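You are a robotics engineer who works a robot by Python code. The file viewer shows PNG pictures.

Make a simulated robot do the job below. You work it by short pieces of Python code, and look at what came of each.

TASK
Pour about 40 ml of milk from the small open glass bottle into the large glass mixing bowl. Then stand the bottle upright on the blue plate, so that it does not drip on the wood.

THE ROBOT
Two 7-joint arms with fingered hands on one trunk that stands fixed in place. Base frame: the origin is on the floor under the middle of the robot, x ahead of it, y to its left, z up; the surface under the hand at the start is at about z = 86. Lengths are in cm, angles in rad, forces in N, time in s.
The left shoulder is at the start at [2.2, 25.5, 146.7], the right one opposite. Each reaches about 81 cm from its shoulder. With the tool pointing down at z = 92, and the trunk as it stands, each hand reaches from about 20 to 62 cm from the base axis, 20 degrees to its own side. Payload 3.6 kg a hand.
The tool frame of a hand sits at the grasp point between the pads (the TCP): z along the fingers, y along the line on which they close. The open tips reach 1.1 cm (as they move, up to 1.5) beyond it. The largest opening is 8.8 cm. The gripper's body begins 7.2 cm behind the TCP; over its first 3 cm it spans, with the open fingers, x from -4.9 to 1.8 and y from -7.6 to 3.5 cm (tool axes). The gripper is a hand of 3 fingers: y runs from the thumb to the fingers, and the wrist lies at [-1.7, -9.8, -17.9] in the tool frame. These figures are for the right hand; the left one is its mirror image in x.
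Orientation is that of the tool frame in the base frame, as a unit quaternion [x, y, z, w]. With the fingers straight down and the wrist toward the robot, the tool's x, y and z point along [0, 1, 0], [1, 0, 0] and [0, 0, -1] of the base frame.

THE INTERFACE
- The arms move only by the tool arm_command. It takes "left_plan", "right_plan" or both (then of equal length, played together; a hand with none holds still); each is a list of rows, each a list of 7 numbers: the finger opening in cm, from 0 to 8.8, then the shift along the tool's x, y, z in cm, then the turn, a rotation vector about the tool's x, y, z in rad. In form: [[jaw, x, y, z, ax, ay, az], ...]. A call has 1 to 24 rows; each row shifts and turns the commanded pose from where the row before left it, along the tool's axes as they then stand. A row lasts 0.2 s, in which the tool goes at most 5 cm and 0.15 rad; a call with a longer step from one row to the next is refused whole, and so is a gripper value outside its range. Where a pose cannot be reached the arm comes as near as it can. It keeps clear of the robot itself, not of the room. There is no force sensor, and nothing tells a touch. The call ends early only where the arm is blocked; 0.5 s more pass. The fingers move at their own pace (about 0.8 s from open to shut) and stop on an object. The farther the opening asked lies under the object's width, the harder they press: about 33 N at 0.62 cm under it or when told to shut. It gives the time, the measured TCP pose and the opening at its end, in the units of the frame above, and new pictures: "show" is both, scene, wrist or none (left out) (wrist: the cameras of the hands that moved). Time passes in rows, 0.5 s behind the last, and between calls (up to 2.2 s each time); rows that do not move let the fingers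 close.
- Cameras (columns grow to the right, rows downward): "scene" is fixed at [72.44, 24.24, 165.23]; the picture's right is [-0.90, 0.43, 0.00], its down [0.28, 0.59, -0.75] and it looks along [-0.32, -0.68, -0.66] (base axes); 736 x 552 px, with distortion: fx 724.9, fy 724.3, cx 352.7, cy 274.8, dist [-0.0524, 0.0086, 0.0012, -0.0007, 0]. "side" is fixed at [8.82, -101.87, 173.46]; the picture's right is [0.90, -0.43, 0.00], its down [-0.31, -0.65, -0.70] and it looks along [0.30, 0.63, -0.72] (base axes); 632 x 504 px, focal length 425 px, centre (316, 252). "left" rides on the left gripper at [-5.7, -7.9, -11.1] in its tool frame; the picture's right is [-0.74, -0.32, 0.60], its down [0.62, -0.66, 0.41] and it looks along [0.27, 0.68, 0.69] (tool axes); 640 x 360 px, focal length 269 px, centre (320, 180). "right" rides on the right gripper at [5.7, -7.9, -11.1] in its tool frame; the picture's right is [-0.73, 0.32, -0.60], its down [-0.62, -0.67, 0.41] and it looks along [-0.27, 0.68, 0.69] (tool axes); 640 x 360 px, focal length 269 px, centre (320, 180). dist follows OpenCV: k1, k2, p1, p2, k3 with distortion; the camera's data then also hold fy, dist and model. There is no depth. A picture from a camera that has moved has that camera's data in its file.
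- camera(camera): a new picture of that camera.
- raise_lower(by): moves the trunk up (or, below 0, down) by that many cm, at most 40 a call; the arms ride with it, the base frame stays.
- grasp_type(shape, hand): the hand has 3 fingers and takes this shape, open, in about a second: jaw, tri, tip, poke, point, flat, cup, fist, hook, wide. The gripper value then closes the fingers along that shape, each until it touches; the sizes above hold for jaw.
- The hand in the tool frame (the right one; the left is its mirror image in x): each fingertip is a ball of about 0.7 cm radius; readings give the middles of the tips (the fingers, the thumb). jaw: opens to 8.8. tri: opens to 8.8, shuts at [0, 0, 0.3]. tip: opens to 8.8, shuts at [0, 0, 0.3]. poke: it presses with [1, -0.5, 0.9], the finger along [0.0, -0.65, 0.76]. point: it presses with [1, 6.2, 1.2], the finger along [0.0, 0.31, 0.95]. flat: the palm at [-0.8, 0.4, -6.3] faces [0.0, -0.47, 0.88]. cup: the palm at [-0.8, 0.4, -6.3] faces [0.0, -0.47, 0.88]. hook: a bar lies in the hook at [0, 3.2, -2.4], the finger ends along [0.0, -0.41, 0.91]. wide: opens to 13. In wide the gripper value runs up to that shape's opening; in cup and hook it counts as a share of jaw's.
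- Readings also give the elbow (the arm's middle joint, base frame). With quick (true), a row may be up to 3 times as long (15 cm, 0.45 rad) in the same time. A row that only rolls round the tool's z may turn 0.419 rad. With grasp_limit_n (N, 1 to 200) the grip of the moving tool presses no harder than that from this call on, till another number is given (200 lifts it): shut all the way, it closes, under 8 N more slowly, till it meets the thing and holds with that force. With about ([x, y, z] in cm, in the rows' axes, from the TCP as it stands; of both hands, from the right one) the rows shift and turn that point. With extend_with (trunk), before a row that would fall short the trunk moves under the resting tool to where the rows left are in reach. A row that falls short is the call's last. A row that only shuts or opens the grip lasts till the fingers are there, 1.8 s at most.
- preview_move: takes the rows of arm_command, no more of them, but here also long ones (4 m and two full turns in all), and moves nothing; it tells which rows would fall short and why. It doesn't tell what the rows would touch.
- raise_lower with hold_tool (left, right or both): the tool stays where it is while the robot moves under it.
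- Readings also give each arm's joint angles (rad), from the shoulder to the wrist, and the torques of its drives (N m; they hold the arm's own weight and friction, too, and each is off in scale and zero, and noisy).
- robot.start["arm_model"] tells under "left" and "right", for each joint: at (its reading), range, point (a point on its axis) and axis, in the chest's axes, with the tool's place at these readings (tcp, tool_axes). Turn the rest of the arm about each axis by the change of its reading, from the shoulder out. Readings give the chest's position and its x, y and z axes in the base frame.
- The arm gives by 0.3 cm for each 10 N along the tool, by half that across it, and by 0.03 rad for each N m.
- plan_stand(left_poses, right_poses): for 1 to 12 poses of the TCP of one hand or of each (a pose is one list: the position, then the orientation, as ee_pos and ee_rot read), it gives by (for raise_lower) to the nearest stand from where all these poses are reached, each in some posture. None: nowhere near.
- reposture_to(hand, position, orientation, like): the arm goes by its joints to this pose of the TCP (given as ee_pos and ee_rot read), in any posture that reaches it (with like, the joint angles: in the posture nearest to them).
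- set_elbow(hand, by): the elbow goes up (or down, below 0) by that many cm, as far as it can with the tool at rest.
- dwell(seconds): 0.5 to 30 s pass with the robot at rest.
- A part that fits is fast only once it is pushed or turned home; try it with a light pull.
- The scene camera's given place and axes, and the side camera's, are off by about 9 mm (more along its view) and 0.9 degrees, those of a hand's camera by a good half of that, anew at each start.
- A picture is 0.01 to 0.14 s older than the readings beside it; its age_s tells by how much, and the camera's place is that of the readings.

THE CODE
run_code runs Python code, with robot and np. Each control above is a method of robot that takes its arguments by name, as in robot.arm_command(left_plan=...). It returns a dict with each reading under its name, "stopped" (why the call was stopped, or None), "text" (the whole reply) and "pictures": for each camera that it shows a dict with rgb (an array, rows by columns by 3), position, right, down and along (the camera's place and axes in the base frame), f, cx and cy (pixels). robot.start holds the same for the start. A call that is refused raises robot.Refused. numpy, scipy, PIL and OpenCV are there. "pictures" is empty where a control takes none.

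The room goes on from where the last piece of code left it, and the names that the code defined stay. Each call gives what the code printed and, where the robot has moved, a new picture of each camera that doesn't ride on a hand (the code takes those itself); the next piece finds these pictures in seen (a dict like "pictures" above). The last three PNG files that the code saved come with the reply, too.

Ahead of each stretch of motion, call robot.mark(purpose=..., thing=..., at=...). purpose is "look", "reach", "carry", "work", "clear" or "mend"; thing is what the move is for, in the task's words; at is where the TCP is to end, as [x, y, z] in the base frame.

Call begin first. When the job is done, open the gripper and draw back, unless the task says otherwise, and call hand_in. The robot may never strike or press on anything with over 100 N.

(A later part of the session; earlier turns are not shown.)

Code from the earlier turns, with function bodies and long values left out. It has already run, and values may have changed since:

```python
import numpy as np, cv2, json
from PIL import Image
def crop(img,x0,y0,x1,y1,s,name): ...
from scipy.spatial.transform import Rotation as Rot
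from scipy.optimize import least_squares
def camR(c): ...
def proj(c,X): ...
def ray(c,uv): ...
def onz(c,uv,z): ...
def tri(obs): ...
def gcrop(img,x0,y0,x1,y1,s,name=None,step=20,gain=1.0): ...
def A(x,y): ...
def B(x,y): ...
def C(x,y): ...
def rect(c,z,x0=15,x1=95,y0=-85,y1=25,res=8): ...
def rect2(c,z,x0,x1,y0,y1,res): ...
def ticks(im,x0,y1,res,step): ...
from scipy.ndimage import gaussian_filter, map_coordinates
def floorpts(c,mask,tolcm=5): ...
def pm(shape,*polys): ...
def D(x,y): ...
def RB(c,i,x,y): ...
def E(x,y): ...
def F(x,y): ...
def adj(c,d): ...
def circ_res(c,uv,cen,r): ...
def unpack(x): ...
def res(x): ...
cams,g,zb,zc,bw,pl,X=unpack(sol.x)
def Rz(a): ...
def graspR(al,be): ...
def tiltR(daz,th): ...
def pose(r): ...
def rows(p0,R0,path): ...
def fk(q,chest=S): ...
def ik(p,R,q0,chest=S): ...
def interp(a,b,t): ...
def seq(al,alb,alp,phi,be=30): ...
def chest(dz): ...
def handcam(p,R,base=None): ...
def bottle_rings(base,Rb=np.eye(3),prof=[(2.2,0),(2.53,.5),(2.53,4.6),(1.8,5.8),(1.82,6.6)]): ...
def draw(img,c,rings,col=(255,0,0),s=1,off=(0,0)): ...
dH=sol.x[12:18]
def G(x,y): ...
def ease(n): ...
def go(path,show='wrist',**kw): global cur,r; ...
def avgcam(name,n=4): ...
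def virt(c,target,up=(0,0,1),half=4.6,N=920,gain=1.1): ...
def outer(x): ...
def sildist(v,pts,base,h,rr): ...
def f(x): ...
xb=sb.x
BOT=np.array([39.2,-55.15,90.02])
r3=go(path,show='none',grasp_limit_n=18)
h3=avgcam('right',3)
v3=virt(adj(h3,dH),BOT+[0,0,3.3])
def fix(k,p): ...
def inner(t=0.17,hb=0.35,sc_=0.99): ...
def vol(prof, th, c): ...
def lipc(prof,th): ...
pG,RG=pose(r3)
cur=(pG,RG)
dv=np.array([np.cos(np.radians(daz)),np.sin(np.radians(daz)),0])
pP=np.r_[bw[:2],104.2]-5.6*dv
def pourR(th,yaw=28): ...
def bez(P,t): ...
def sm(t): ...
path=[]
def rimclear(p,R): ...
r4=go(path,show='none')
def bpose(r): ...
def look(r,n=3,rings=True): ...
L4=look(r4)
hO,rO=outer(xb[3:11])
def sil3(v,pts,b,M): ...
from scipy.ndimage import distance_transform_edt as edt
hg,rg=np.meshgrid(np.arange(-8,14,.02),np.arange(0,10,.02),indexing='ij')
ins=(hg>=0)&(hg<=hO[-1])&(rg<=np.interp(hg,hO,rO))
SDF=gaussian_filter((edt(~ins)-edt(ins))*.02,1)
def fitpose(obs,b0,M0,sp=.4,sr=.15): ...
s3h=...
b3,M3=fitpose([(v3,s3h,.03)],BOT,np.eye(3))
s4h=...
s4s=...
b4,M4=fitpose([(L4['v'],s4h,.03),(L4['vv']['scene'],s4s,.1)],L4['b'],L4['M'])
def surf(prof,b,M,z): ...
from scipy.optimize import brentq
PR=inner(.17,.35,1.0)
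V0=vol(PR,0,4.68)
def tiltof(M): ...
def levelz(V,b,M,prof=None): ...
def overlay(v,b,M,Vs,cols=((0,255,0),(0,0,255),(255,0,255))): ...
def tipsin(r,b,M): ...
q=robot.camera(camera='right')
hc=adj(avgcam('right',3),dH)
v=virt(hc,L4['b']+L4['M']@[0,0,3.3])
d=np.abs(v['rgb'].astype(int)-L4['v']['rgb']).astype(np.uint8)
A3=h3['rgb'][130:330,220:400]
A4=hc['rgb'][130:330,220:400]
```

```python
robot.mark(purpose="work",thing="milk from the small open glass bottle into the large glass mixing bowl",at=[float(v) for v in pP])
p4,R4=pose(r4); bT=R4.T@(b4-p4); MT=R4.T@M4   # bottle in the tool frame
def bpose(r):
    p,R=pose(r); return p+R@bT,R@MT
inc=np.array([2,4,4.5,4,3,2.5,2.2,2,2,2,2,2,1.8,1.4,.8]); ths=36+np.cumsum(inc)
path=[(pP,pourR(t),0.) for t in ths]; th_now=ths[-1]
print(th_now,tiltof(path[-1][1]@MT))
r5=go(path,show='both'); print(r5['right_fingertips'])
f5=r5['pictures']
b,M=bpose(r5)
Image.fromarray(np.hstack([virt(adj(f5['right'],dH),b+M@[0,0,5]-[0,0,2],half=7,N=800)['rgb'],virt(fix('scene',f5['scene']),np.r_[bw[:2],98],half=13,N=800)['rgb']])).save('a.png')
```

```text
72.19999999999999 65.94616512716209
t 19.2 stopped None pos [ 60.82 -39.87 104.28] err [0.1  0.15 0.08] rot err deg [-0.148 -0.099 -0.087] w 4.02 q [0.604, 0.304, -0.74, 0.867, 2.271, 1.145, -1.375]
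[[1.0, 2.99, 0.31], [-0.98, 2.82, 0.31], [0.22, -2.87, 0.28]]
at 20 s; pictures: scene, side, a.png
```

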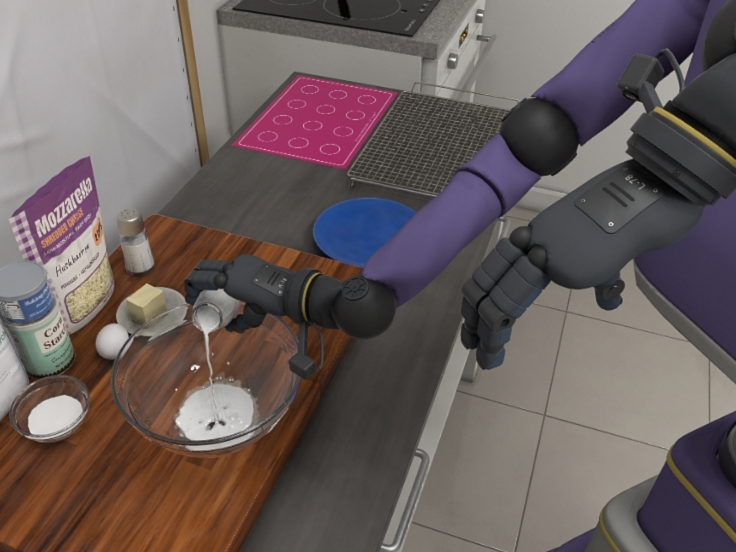

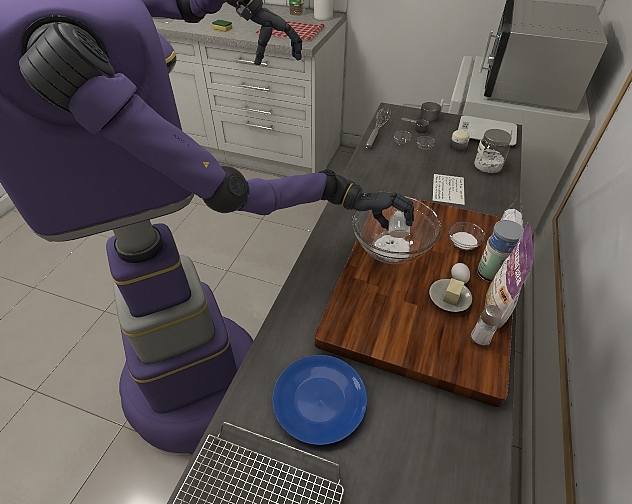

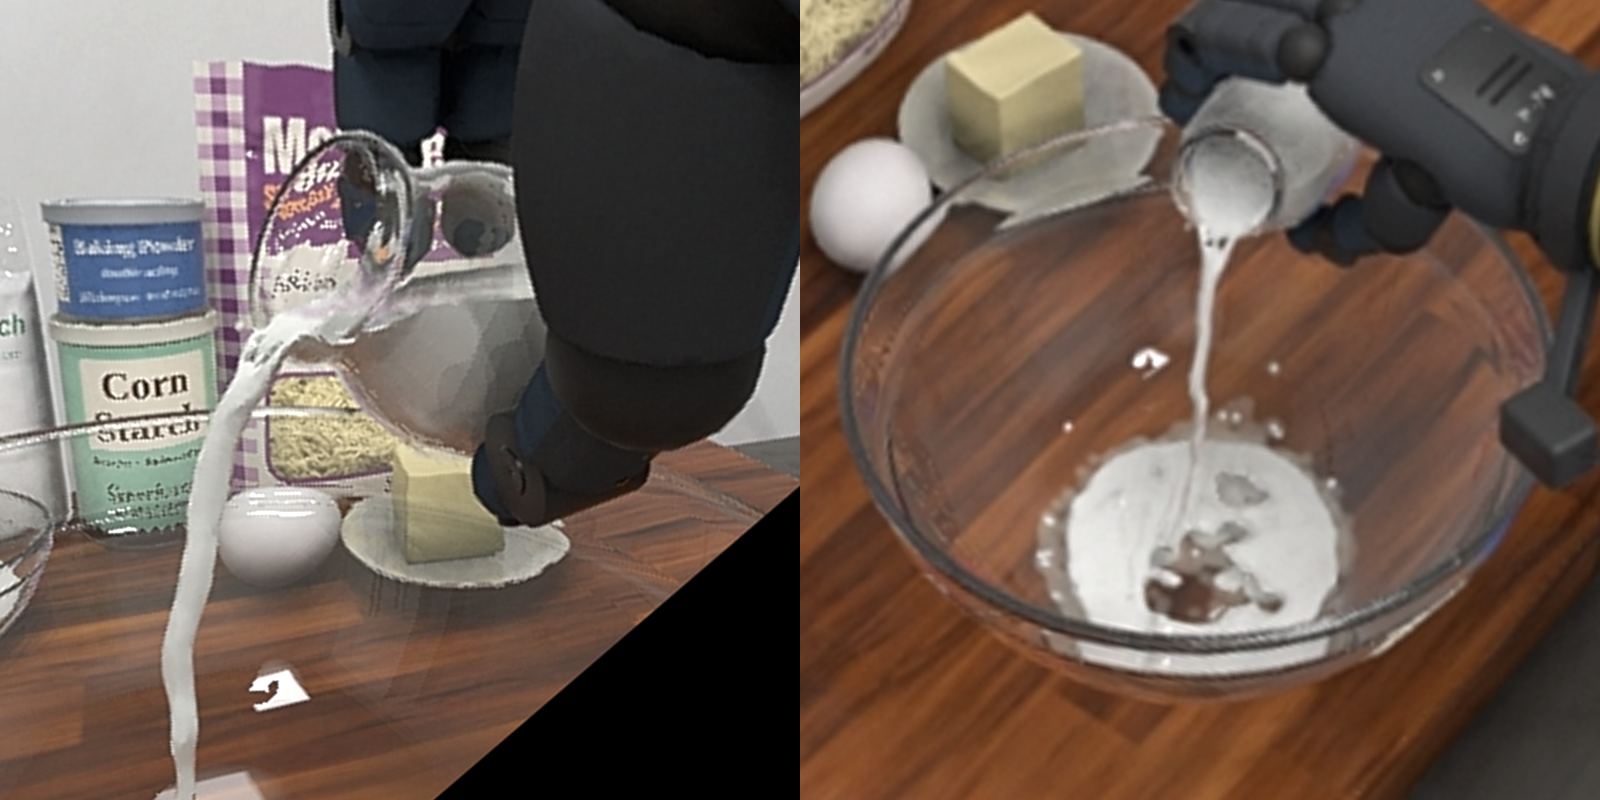

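```python
r6=robot.dwell(seconds=1.5); print(r6['time'],r6['right_width'],r6['right_fingertips'],pose(r6)[0],tiltof(bpose(r6)[1]))
L6=look(r6,n=2)
Image.fromarray(np.hstack([virt(L6['ss'][k],np.r_[bw[:2],96],half=13,N=800)['rgb'] for k in ('scene','side')])).save('a.png')
```

```text
23.5 4.02 [[1.0, 2.99, 0.31], [-0.98, 2.82, 0.31], [0.22, -2.87, 0.28]] [ 60.8  -39.91 104.27] 65.95919220349546
at 24 s; pictures: scene, side, b.png, c.png, a.png
```

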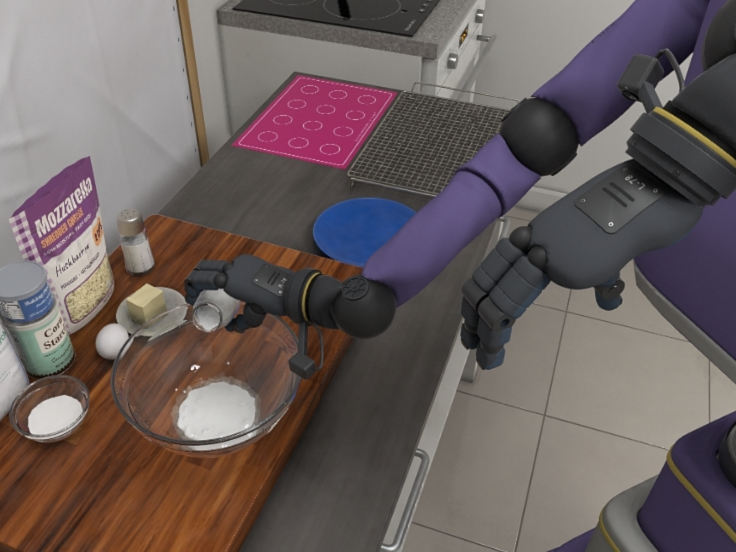

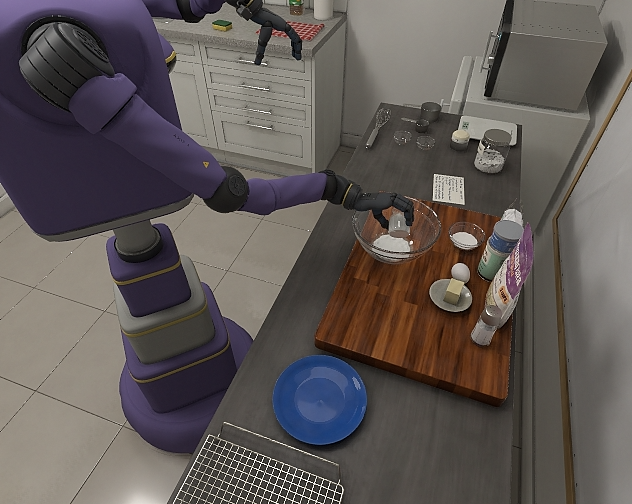

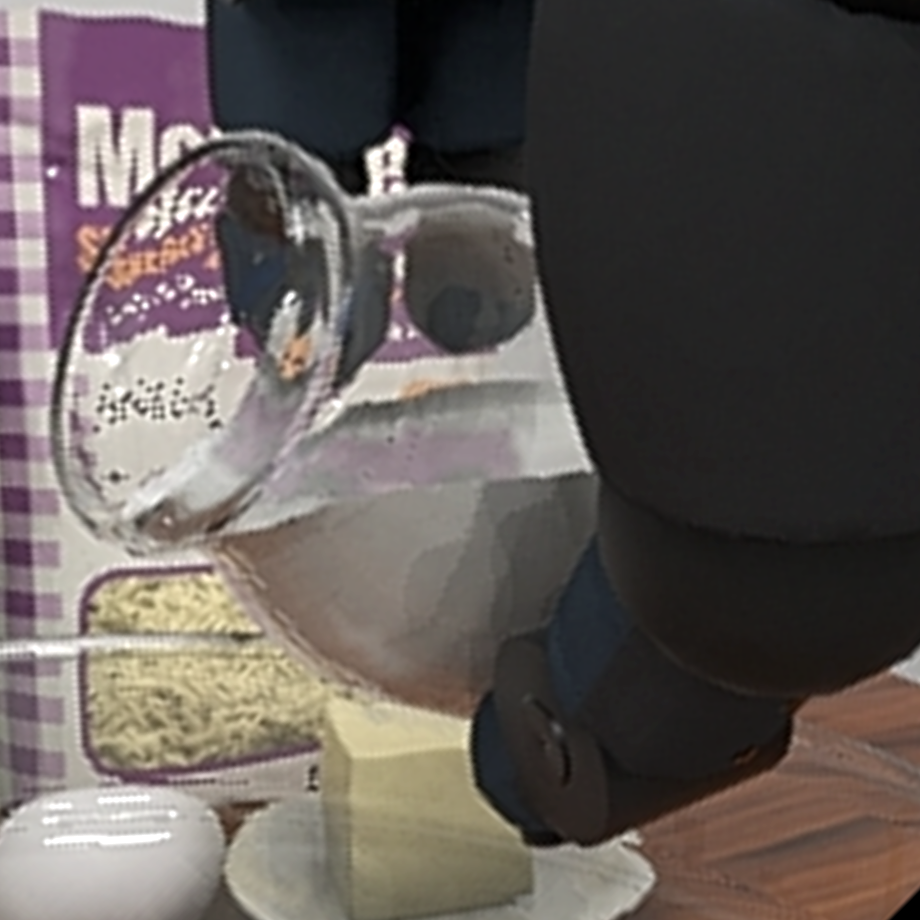

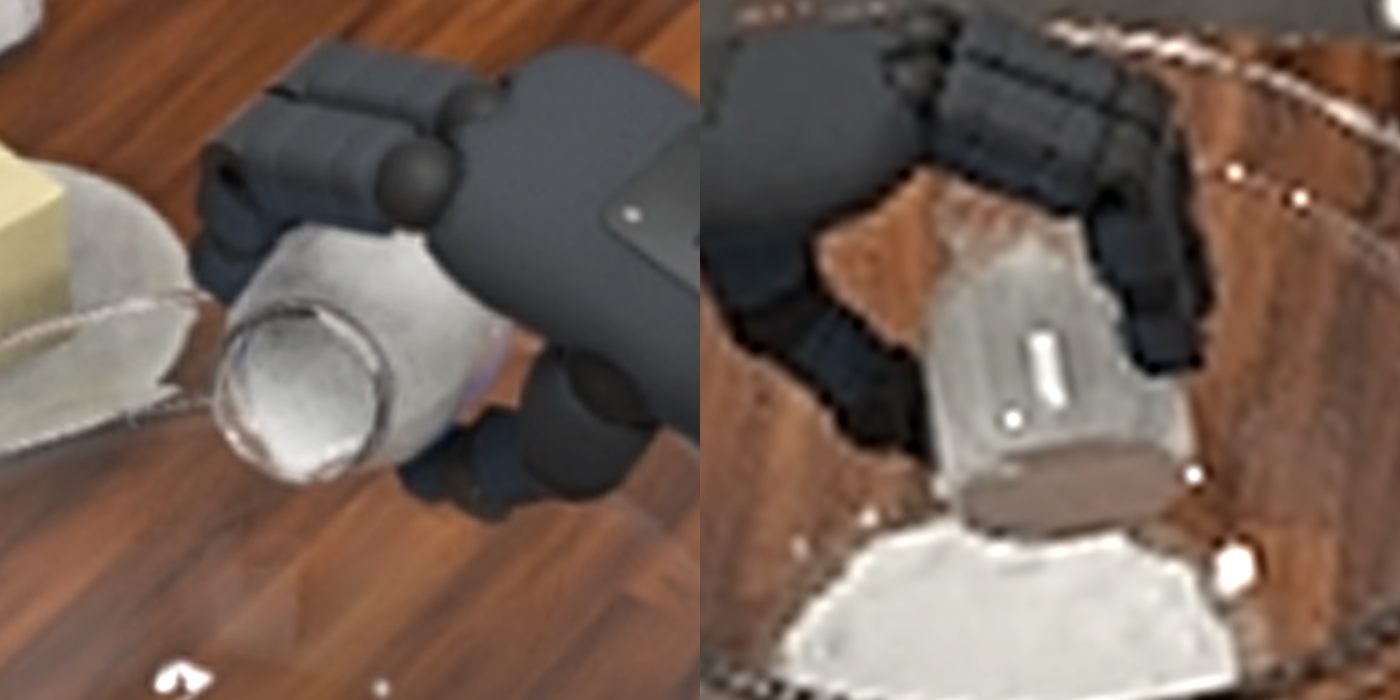

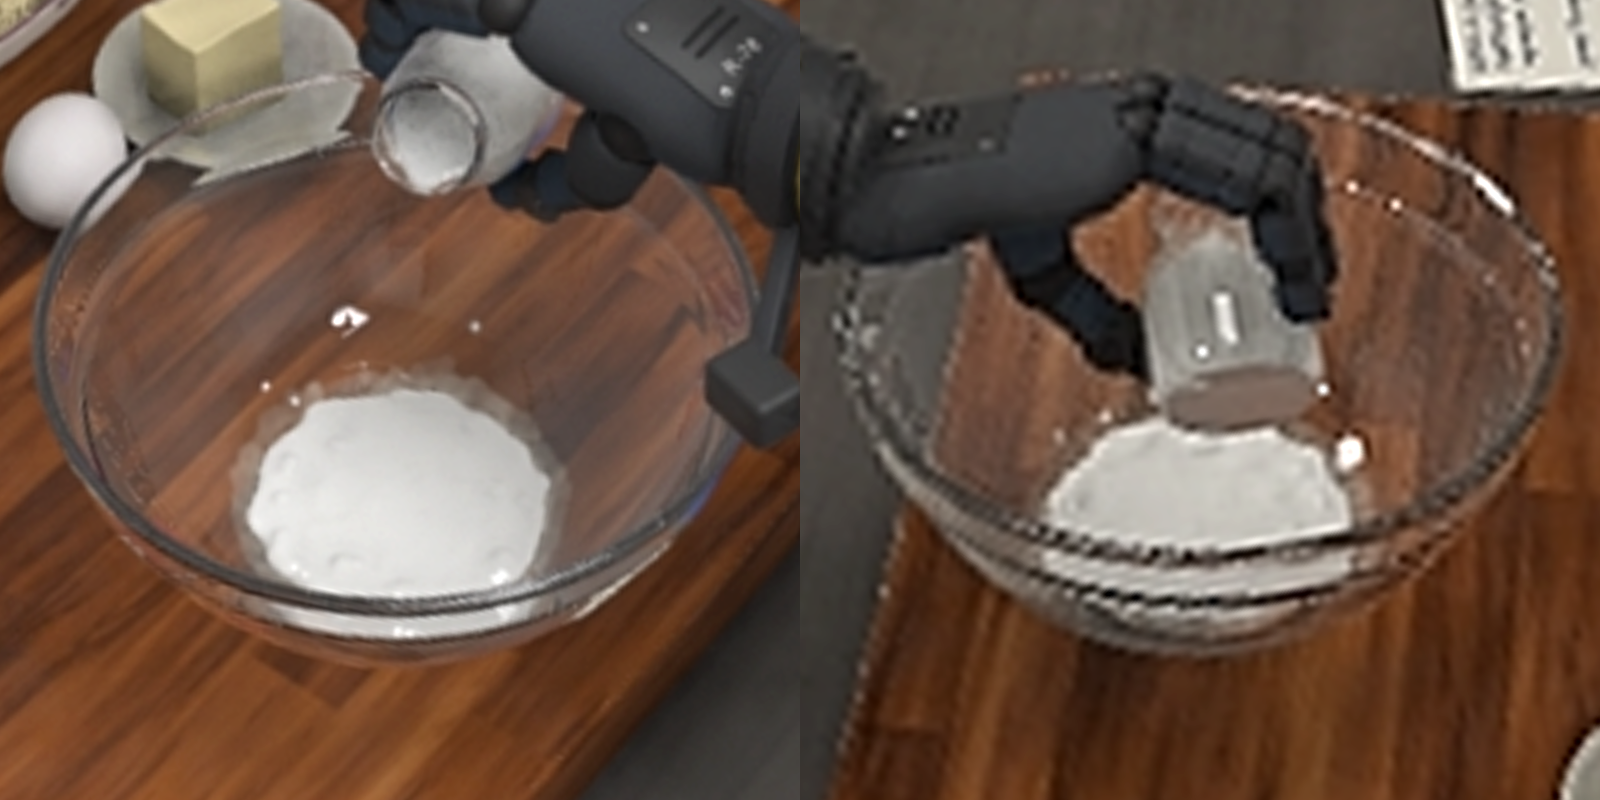

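```python
s6h=[(50,430),(62,340),(100,255),(160,180),(220,135),(270,132),(315,155),(348,195),(400,187),(460,183),(520,192),(60,490),(90,540),(140,556),(205,555),(240,605),(290,655),(350,690),(410,708),(465,716)]
s6s=[(213,400),(228,450),(265,478),(310,486),(370,468),(430,442),(475,395),(508,335),(225,330),(250,280),(280,242)]
s6d=[(922-700,350),(928-700,420),(935-700,490),(975-700,528),(1040-700,540),(1120-700,528),(1180-700,495),(1196-700,450),(1187-700,390),(930-700,290)]
b6,M6=fitpose([(L6['v'],s6h,.03)],L6['b'],L6['M'])
b6,M6=fitpose([(L6['v'],s6h,.03),(L6['vv']['scene'],s6s,.1),(L6['vv']['side'],s6d,.15)],L6['b'],L6['M'])
print('at lip level: out',V0-vol(PR,tiltof(M6),lipc(PR,tiltof(M6))))
def overlay(v,b,M,Vs,cols=((0,255,0),(0,0,255),(255,0,255)),prof=None):
    im=v['rgb'].copy(); draw(im,v,bottle_rings(b,M,[(rO[i],hO[i]) for i in (7,45,84,89)]))
    for V,col in zip(Vs,cols):
        for u in proj(v,surf(prof or PR,b,M,levelz(V,b,M,prof))): cv2.circle(im,tuple(int(round(k)) for k in u),1,col,-1)
    return im
Image.fromarray(overlay(L6['v'],b6,M6,[V0-20,V0-30,V0-40])).save('a.png')
Image.fromarray(np.hstack([overlay(L6['vv'][k],b6,M6,[V0-30]) for k in L6['vv']])).save('b.png')
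near6=[(300,515),(350,500),(410,488),(480,480),(540,477),(588,474)]; far6=[(350,410),(400,395),(460,384),(510,380),(550,383)]
from scipy.spatial import cKDTree
def linefit(v,pts,b,M,prof,side):
    Vs=np.arange(20,80,.5); er=[]
    for V in Vs:
        P=surf(prof,b,M,levelz(V,b,M,prof)); c=P.mean(0); w=np.cross(M[:,2],[0,0,1]); w*=np.sign(w@(v['position']-c)); P=P[((P-c)@w)*side>0]
        er.append(np.sqrt(np.mean(cKDTree(proj(v,P)).query(pts)[0]**2)))
    i=np.argmin(er); return Vs[i],round(er[i],1)
for t,hb in [(.12,.25),(.17,.35),(.25,.5)]:
    pr=inner(t,hb,1.0); v0=vol(pr,0,4.68); n_,f_=linefit(L6['v'],near6,b6,M6,pr,1),linefit(L6['v'],far6,b6,M6,pr,-1)
    print(t,'V0',round(v0,1),n_,f_,'out',v0-n_[0],v0-f_[0],'lip',v0-vol(pr,tiltof(M6),lipc(pr,tiltof(M6))))
```

```text
shift [ 0.009 -0.037  0.101] turn deg [-0.892  0.537] sd [1.329 0.774] rms 0.73 tilt 66.9 az 61.1
shift [-0.028  0.     0.106] turn deg [-0.401  0.867] sd [0.969 0.489] rms 0.82 tilt 66.9 az 60.5
at lip level: out 30.062230009728395
0.12 V0 81.6 (np.float64(55.0), np.float64(11.4)) (np.float64(57.0), np.float64(5.8)) out 26.58708146522241 24.58708146522241 lip 32.8554523429161
0.17 V0 76.5 (np.float64(50.5), np.float64(11.6)) (np.float64(53.5), np.float64(5.8)) out 25.98553617203669 22.98553617203669 lip 30.062230009728395
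0.25 V0 68.8 (np.float64(44.5), np.float64(11.8)) (np.float64(48.0), np.float64(5.8)) out 24.2898766600849 20.7898766600849 lip 25.82319653079439
at 24 s; pictures: a.png, b.png
```

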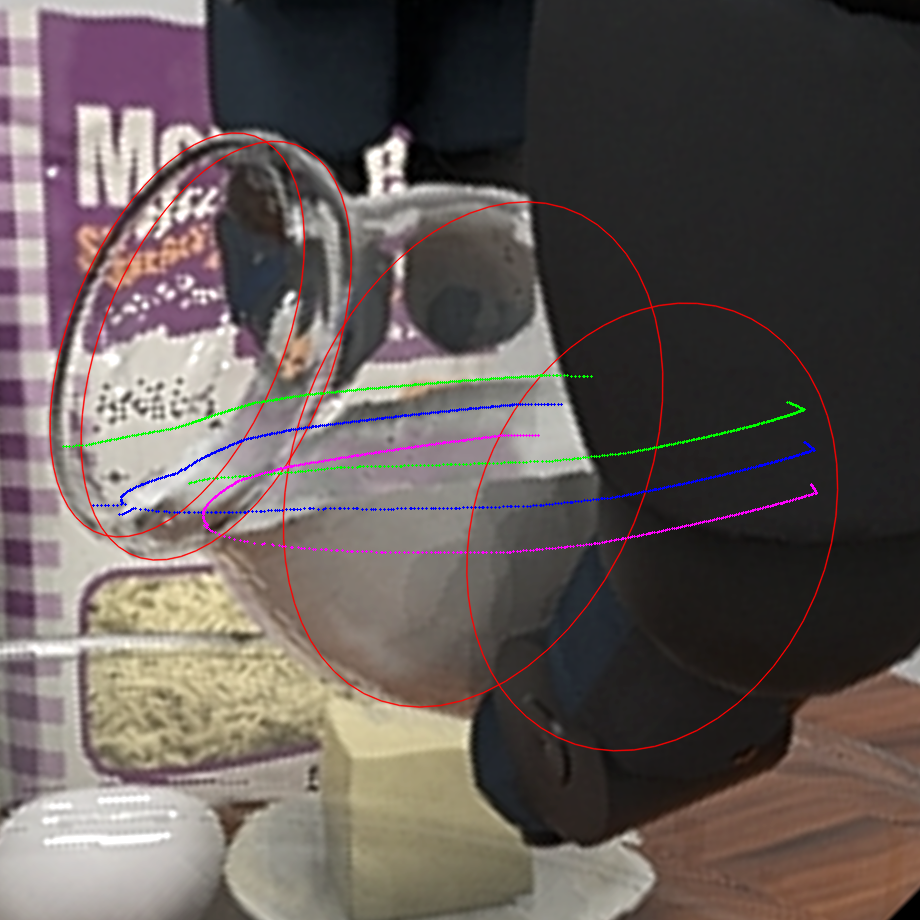

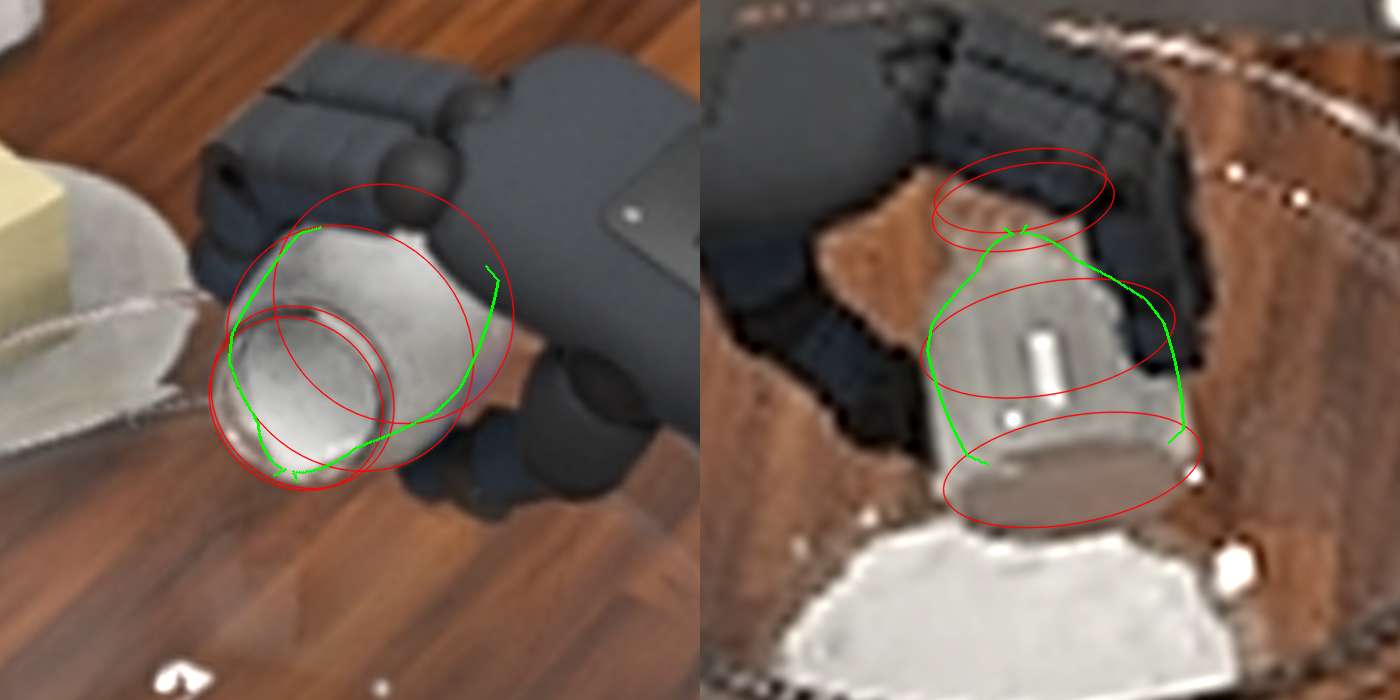

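```python
p6,R6=pose(r6); bT=R6.T@(b6-p6); MT=R6.T@M6; t6=tiltof(M6); sol_=[]
for t,hb,out in [(.15,.3,25.5),(.21,.4,24.3),(.28,.5,23)]:
    pr=inner(t,hb,1.0); v0=vol(pr,0,4.68); head=brentq(lambda h_: v0-vol(pr,t6,lipc(pr,t6)+h_)-out,-.5,1)
    tf=brentq(lambda a: v0-vol(pr,a,lipc(pr,a)+head)-40,60,90); sol_.append(tf); print(t,round(v0,1),round(head,2),round(tf,1))
dth=sol_[1]-t6-.2
path=[(pP,pourR(th_now+dth*t),0.) for t in ease(6)]; th_now+=dth
print(th_now,rimclear(*path[-1][:2]),robot.preview_move(right_plan=rows(*cur,path))['text'])
r7=go(path,show='none')
r8=robot.dwell(seconds=3.0); print(r8['time'],r8['right_width'],r8['right_fingertips'],pose(r8)[0],tiltof(bpose(r8)[1]))
L8=look(r8,n=2)
Image.fromarray(np.hstack([virt(L8['ss'][k],np.r_[bw[:2],96],half=13,N=800)['rgb'] for k in ('scene','side')])).save('a.png')
```

```text
0.15 78.5 0.2 74.9
0.21 72.9 0.14 76.2
0.28 67.0 0.06 77.8
81.26859977774335 (np.float64(2.5), 12) every row is in reach
right fingertips at the last pose, as now bent (base frame): [[63.2, -40.8, 105.8], [61.7, -42.1, 106.3], [59.2, -38.8, 102.0]]
t 25.5 stopped None pos [ 60.78 -40.02 104.21] err [ 0.06 -0.    0.01] rot err deg [ 0.009 -0.226 -0.043] w 4.02 q [0.639, 0.264, -0.78, 0.766, 2.213, 1.176, -1.436]
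28.7 4.02 [[1.0, 2.99, 0.31], [-0.98, 2.82, 0.31], [0.22, -2.87, 0.28]] [ 60.77 -40.04 104.19] 75.74808058651539
at 31 s; pictures: scene, side, b.png, c.png, a.png
```

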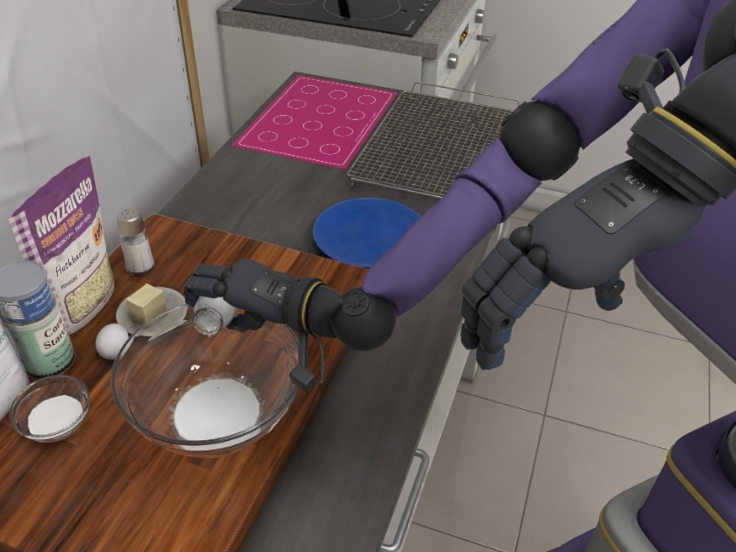

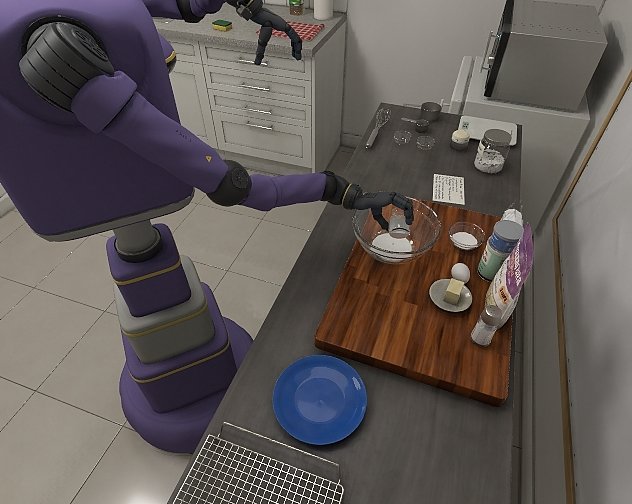

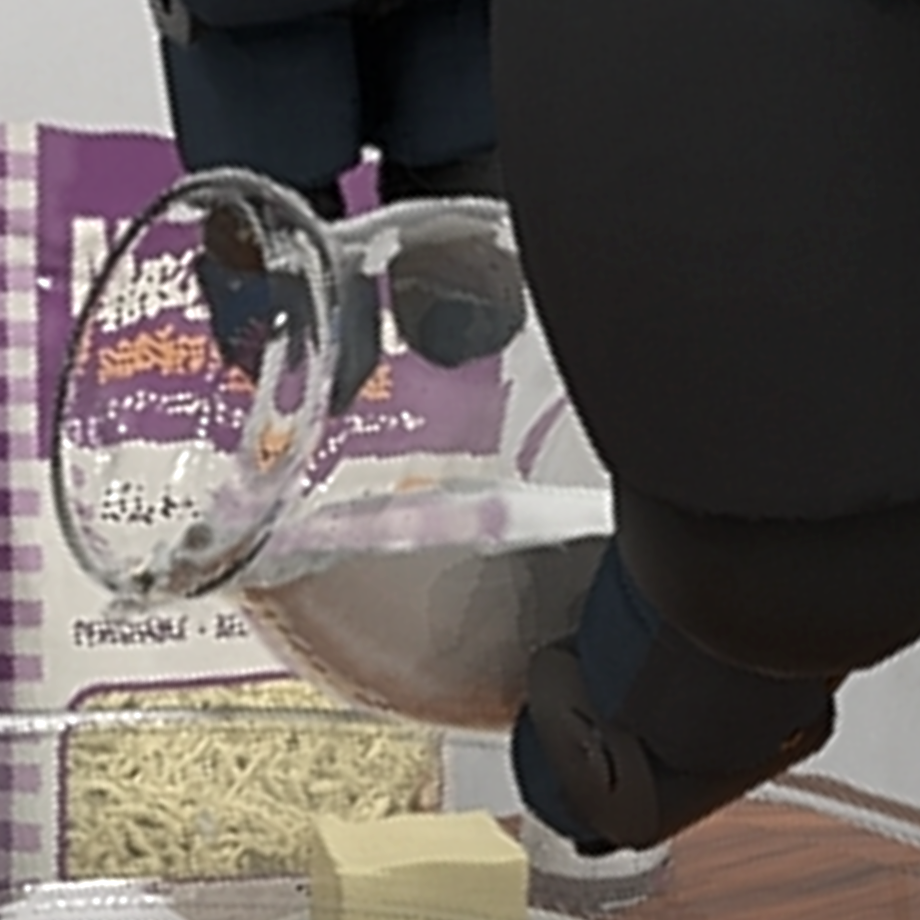

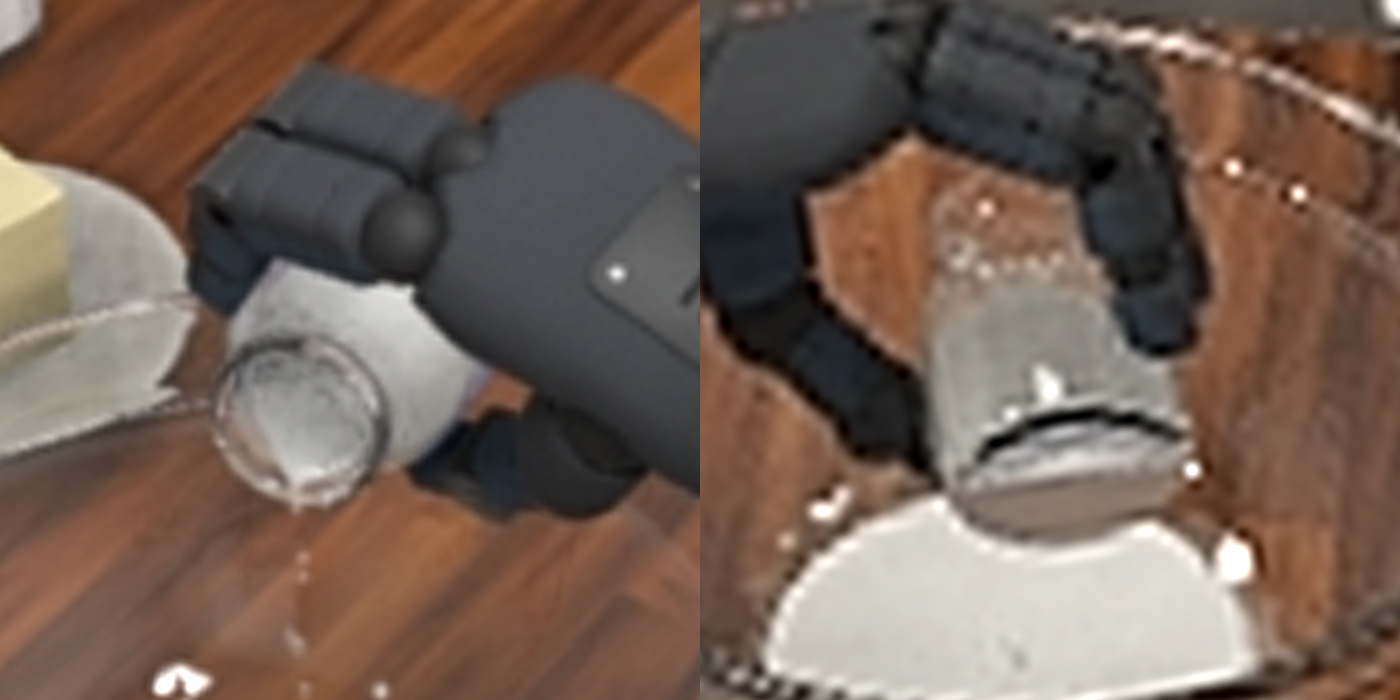

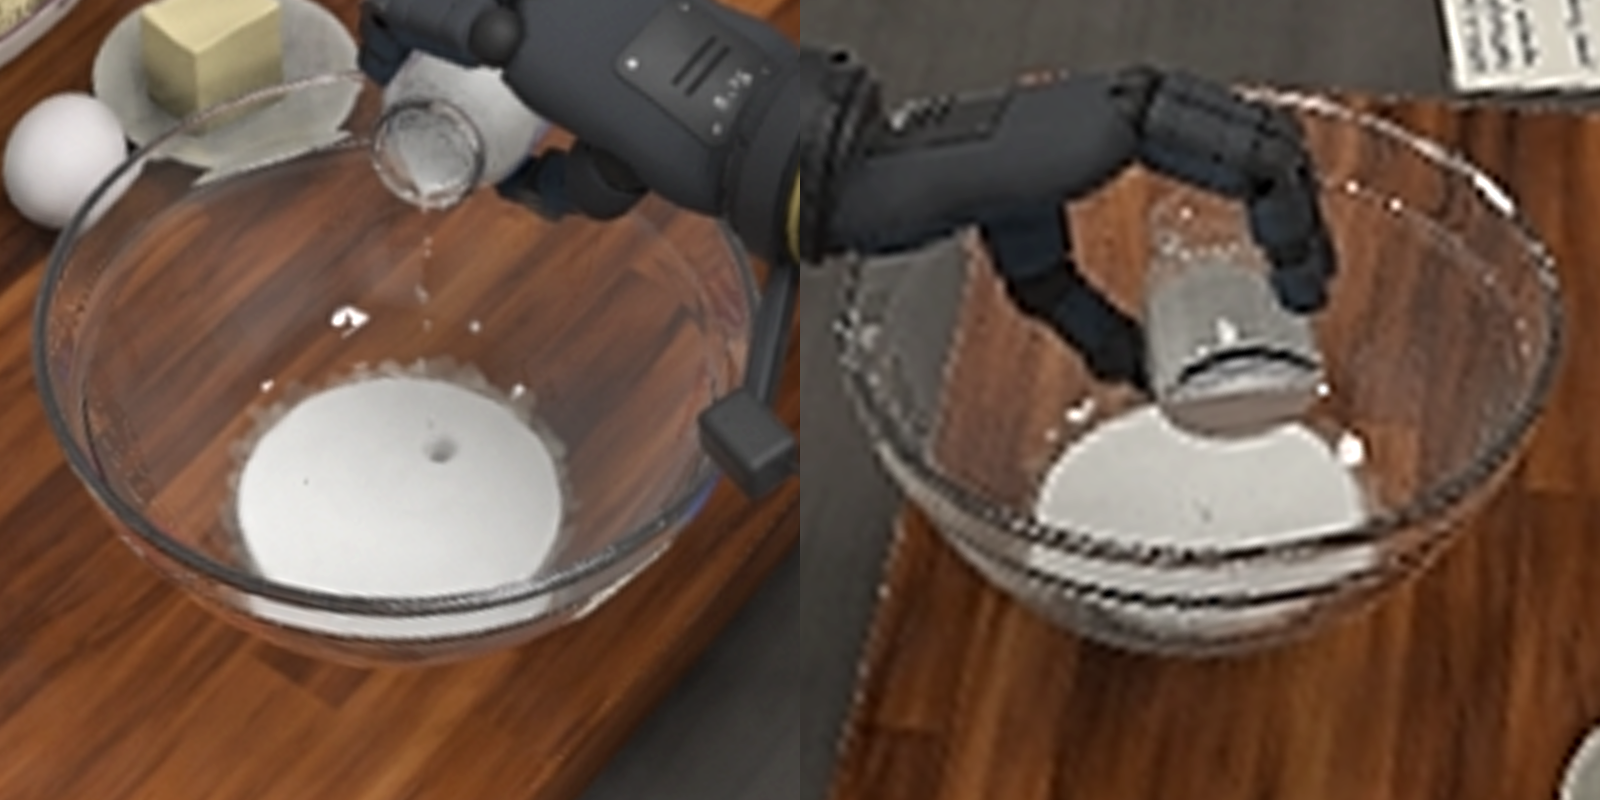

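```python
s8h=[(50,470),(62,370),(100,270),(150,200),(200,170),(250,168),(295,188),(328,222),(380,205),(440,198),(500,202),(60,540),(85,585),(170,602),(220,600),(255,640),(310,683),(370,712),(430,726),(500,730)]
s8s=[(213,420),(228,468),(265,498),(310,508),(360,490),(430,452),(470,400),(225,340),(245,292),(275,262)]
s8d=[(922-700,350),(928-700,420),(938-700,495),(975-700,528),(1040-700,547),(1120-700,533),(1175-700,495),(1190-700,450),(1177-700,390),(928-700,290)]
b8,M8=fitpose([(L8['v'],s8h,.03),(L8['vv']['scene'],s8s,.1),(L8['vv']['side'],s8d,.15)],L8['b'],L8['M'])
PR=inner(.21,.4,1.0); V0=vol(PR,0,4.68)
Image.fromarray(overlay(L8['v'],b8,M8,[V0-30,V0-40,V0-50])).save('a.png')
Image.fromarray(np.hstack([overlay(L8['vv'][k],b8,M8,[V0-40]) for k in L8['vv']])).save('b.png')
near8=[(350,558),(410,551),(480,545),(540,542),(605,535)]; far8=[(350,503),(420,492),(480,487),(540,486),(605,490)]
for t,hb in [(.15,.3),(.21,.4),(.28,.5)]:
    pr=inner(t,hb,1.0); v0=vol(pr,0,4.68); n_,f_=linefit(L8['v'],near8,b8,M8,pr,1),linefit(L8['v'],far8,b8,M8,pr,-1)
    print(t,'V0',round(v0,1),n_,f_,'out',v0-n_[0],v0-f_[0],'lip',v0-vol(pr,tiltof(M8),lipc(pr,tiltof(M8))))
```

```text
shift [-0.08   0.075 -0.036] turn deg [ 0.777 -0.279] sd [0.848 0.573] rms 1.04 tilt 75.1 az 60.0
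0.15 V0 78.5 (np.float64(34.5), np.float64(6.2)) (np.float64(35.5), np.float64(34.9)) out 44.00480376918014 43.00480376918014 lip 45.614636240435125
0.21 V0 72.9 (np.float64(31.0), np.float64(6.2)) (np.float64(32.5), np.float64(36.2)) out 41.90418439762155 40.40418439762155 lip 41.61201638871347
0.28 V0 67.0 (np.float64(27.5), np.float64(6.2)) (np.float64(29.5), np.float64(37.3)) out 39.47173887719532 37.47173887719532 lip 37.367913393072755
at 31 s; pictures: a.png, b.png
```

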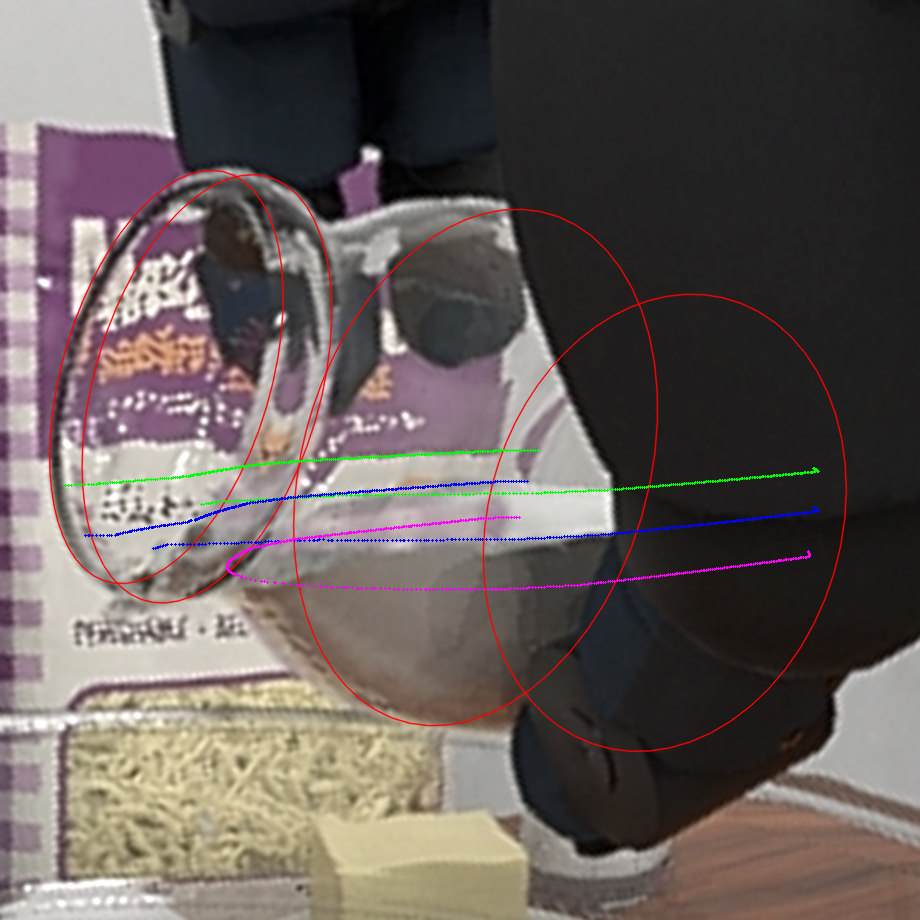

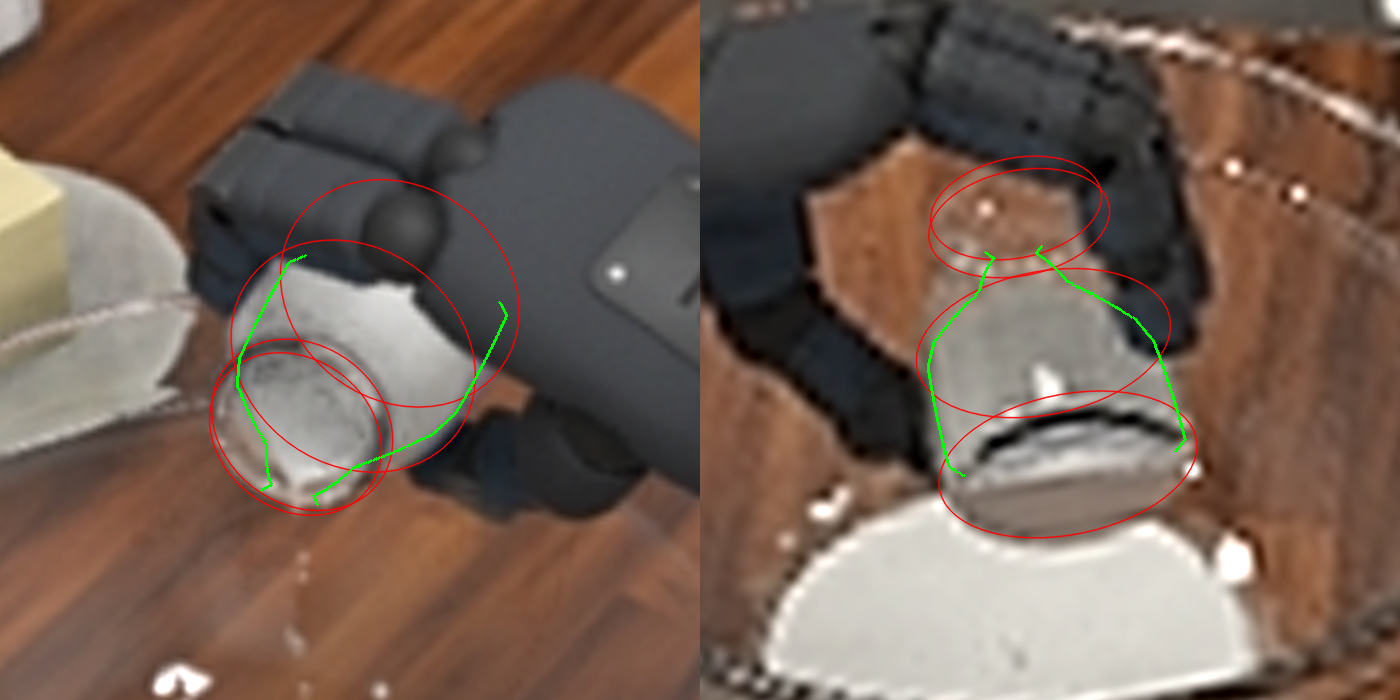

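```python
p8,R8=pose(r8)
us=[R4.T@M4[:,2],R6.T@M6[:,2],R8.T@M8[:,2]]; bs=[R4.T@(b4-p4),R6.T@(b6-p6),R8.T@(b8-p8)]; print(np.array(us),np.array(bs))
def align(u,w):
    ax=np.cross(u,w); return Rot.from_rotvec(ax/np.linalg.norm(ax)*np.arctan2(np.linalg.norm(ax),u@w)).as_matrix()
uT=np.mean(us,0); uT/=np.linalg.norm(uT); bT=np.mean(bs,0); MT=align(MT[:,2],uT)@MT
Rt=pourR(6); Rup=align(Rt@uT,np.array([0,0,1.]))@Rt
tgt=(pP+[0,0,1.2]+1.5*dv,Rup)
path=[(*interp(cur,tgt,t),0.) for t in ease(14)]
print(np.abs(np.array(rows(*cur,path))).max(0),min(rimclear(p,R) for p,R,_ in path),robot.preview_move(right_plan=rows(*cur,path))['text'])
r9=go(path,show='none'); print(r9['right_fingertips'])
L9=look(r9,n=2)
```

```text
[[ 0.828  0.092 -0.554]
 [ 0.836  0.082 -0.543]
 [ 0.833  0.097 -0.544]] [[-2.468 -0.446  1.502]
 [-2.522 -0.363  1.379]
 [-2.518 -0.509  1.332]]
[0.    0.186 0.053 0.115 0.046 0.102 0.084] (np.float64(2.7), 12) every row is in reach
right fingertips at the last pose, as now bent (base frame): [[63.0, -41.1, 106.4], [62.0, -41.6, 104.7], [60.8, -35.8, 105.2]]
t 37.0 stopped None pos [ 61.19 -38.73 105.46] err [-0.234 -0.035  0.06 ] rot err deg [-0.127  0.195 -0.122] w 4.01 q [0.374, 0.436, -0.44, 1.18, 2.529, 0.663, -0.674]
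[[1.0, 2.99, 0.31], [-0.98, 2.82, 0.31], [0.22, -2.87, 0.28]]
at 37 s; pictures: scene, side, a.png, b.png, c.png
```

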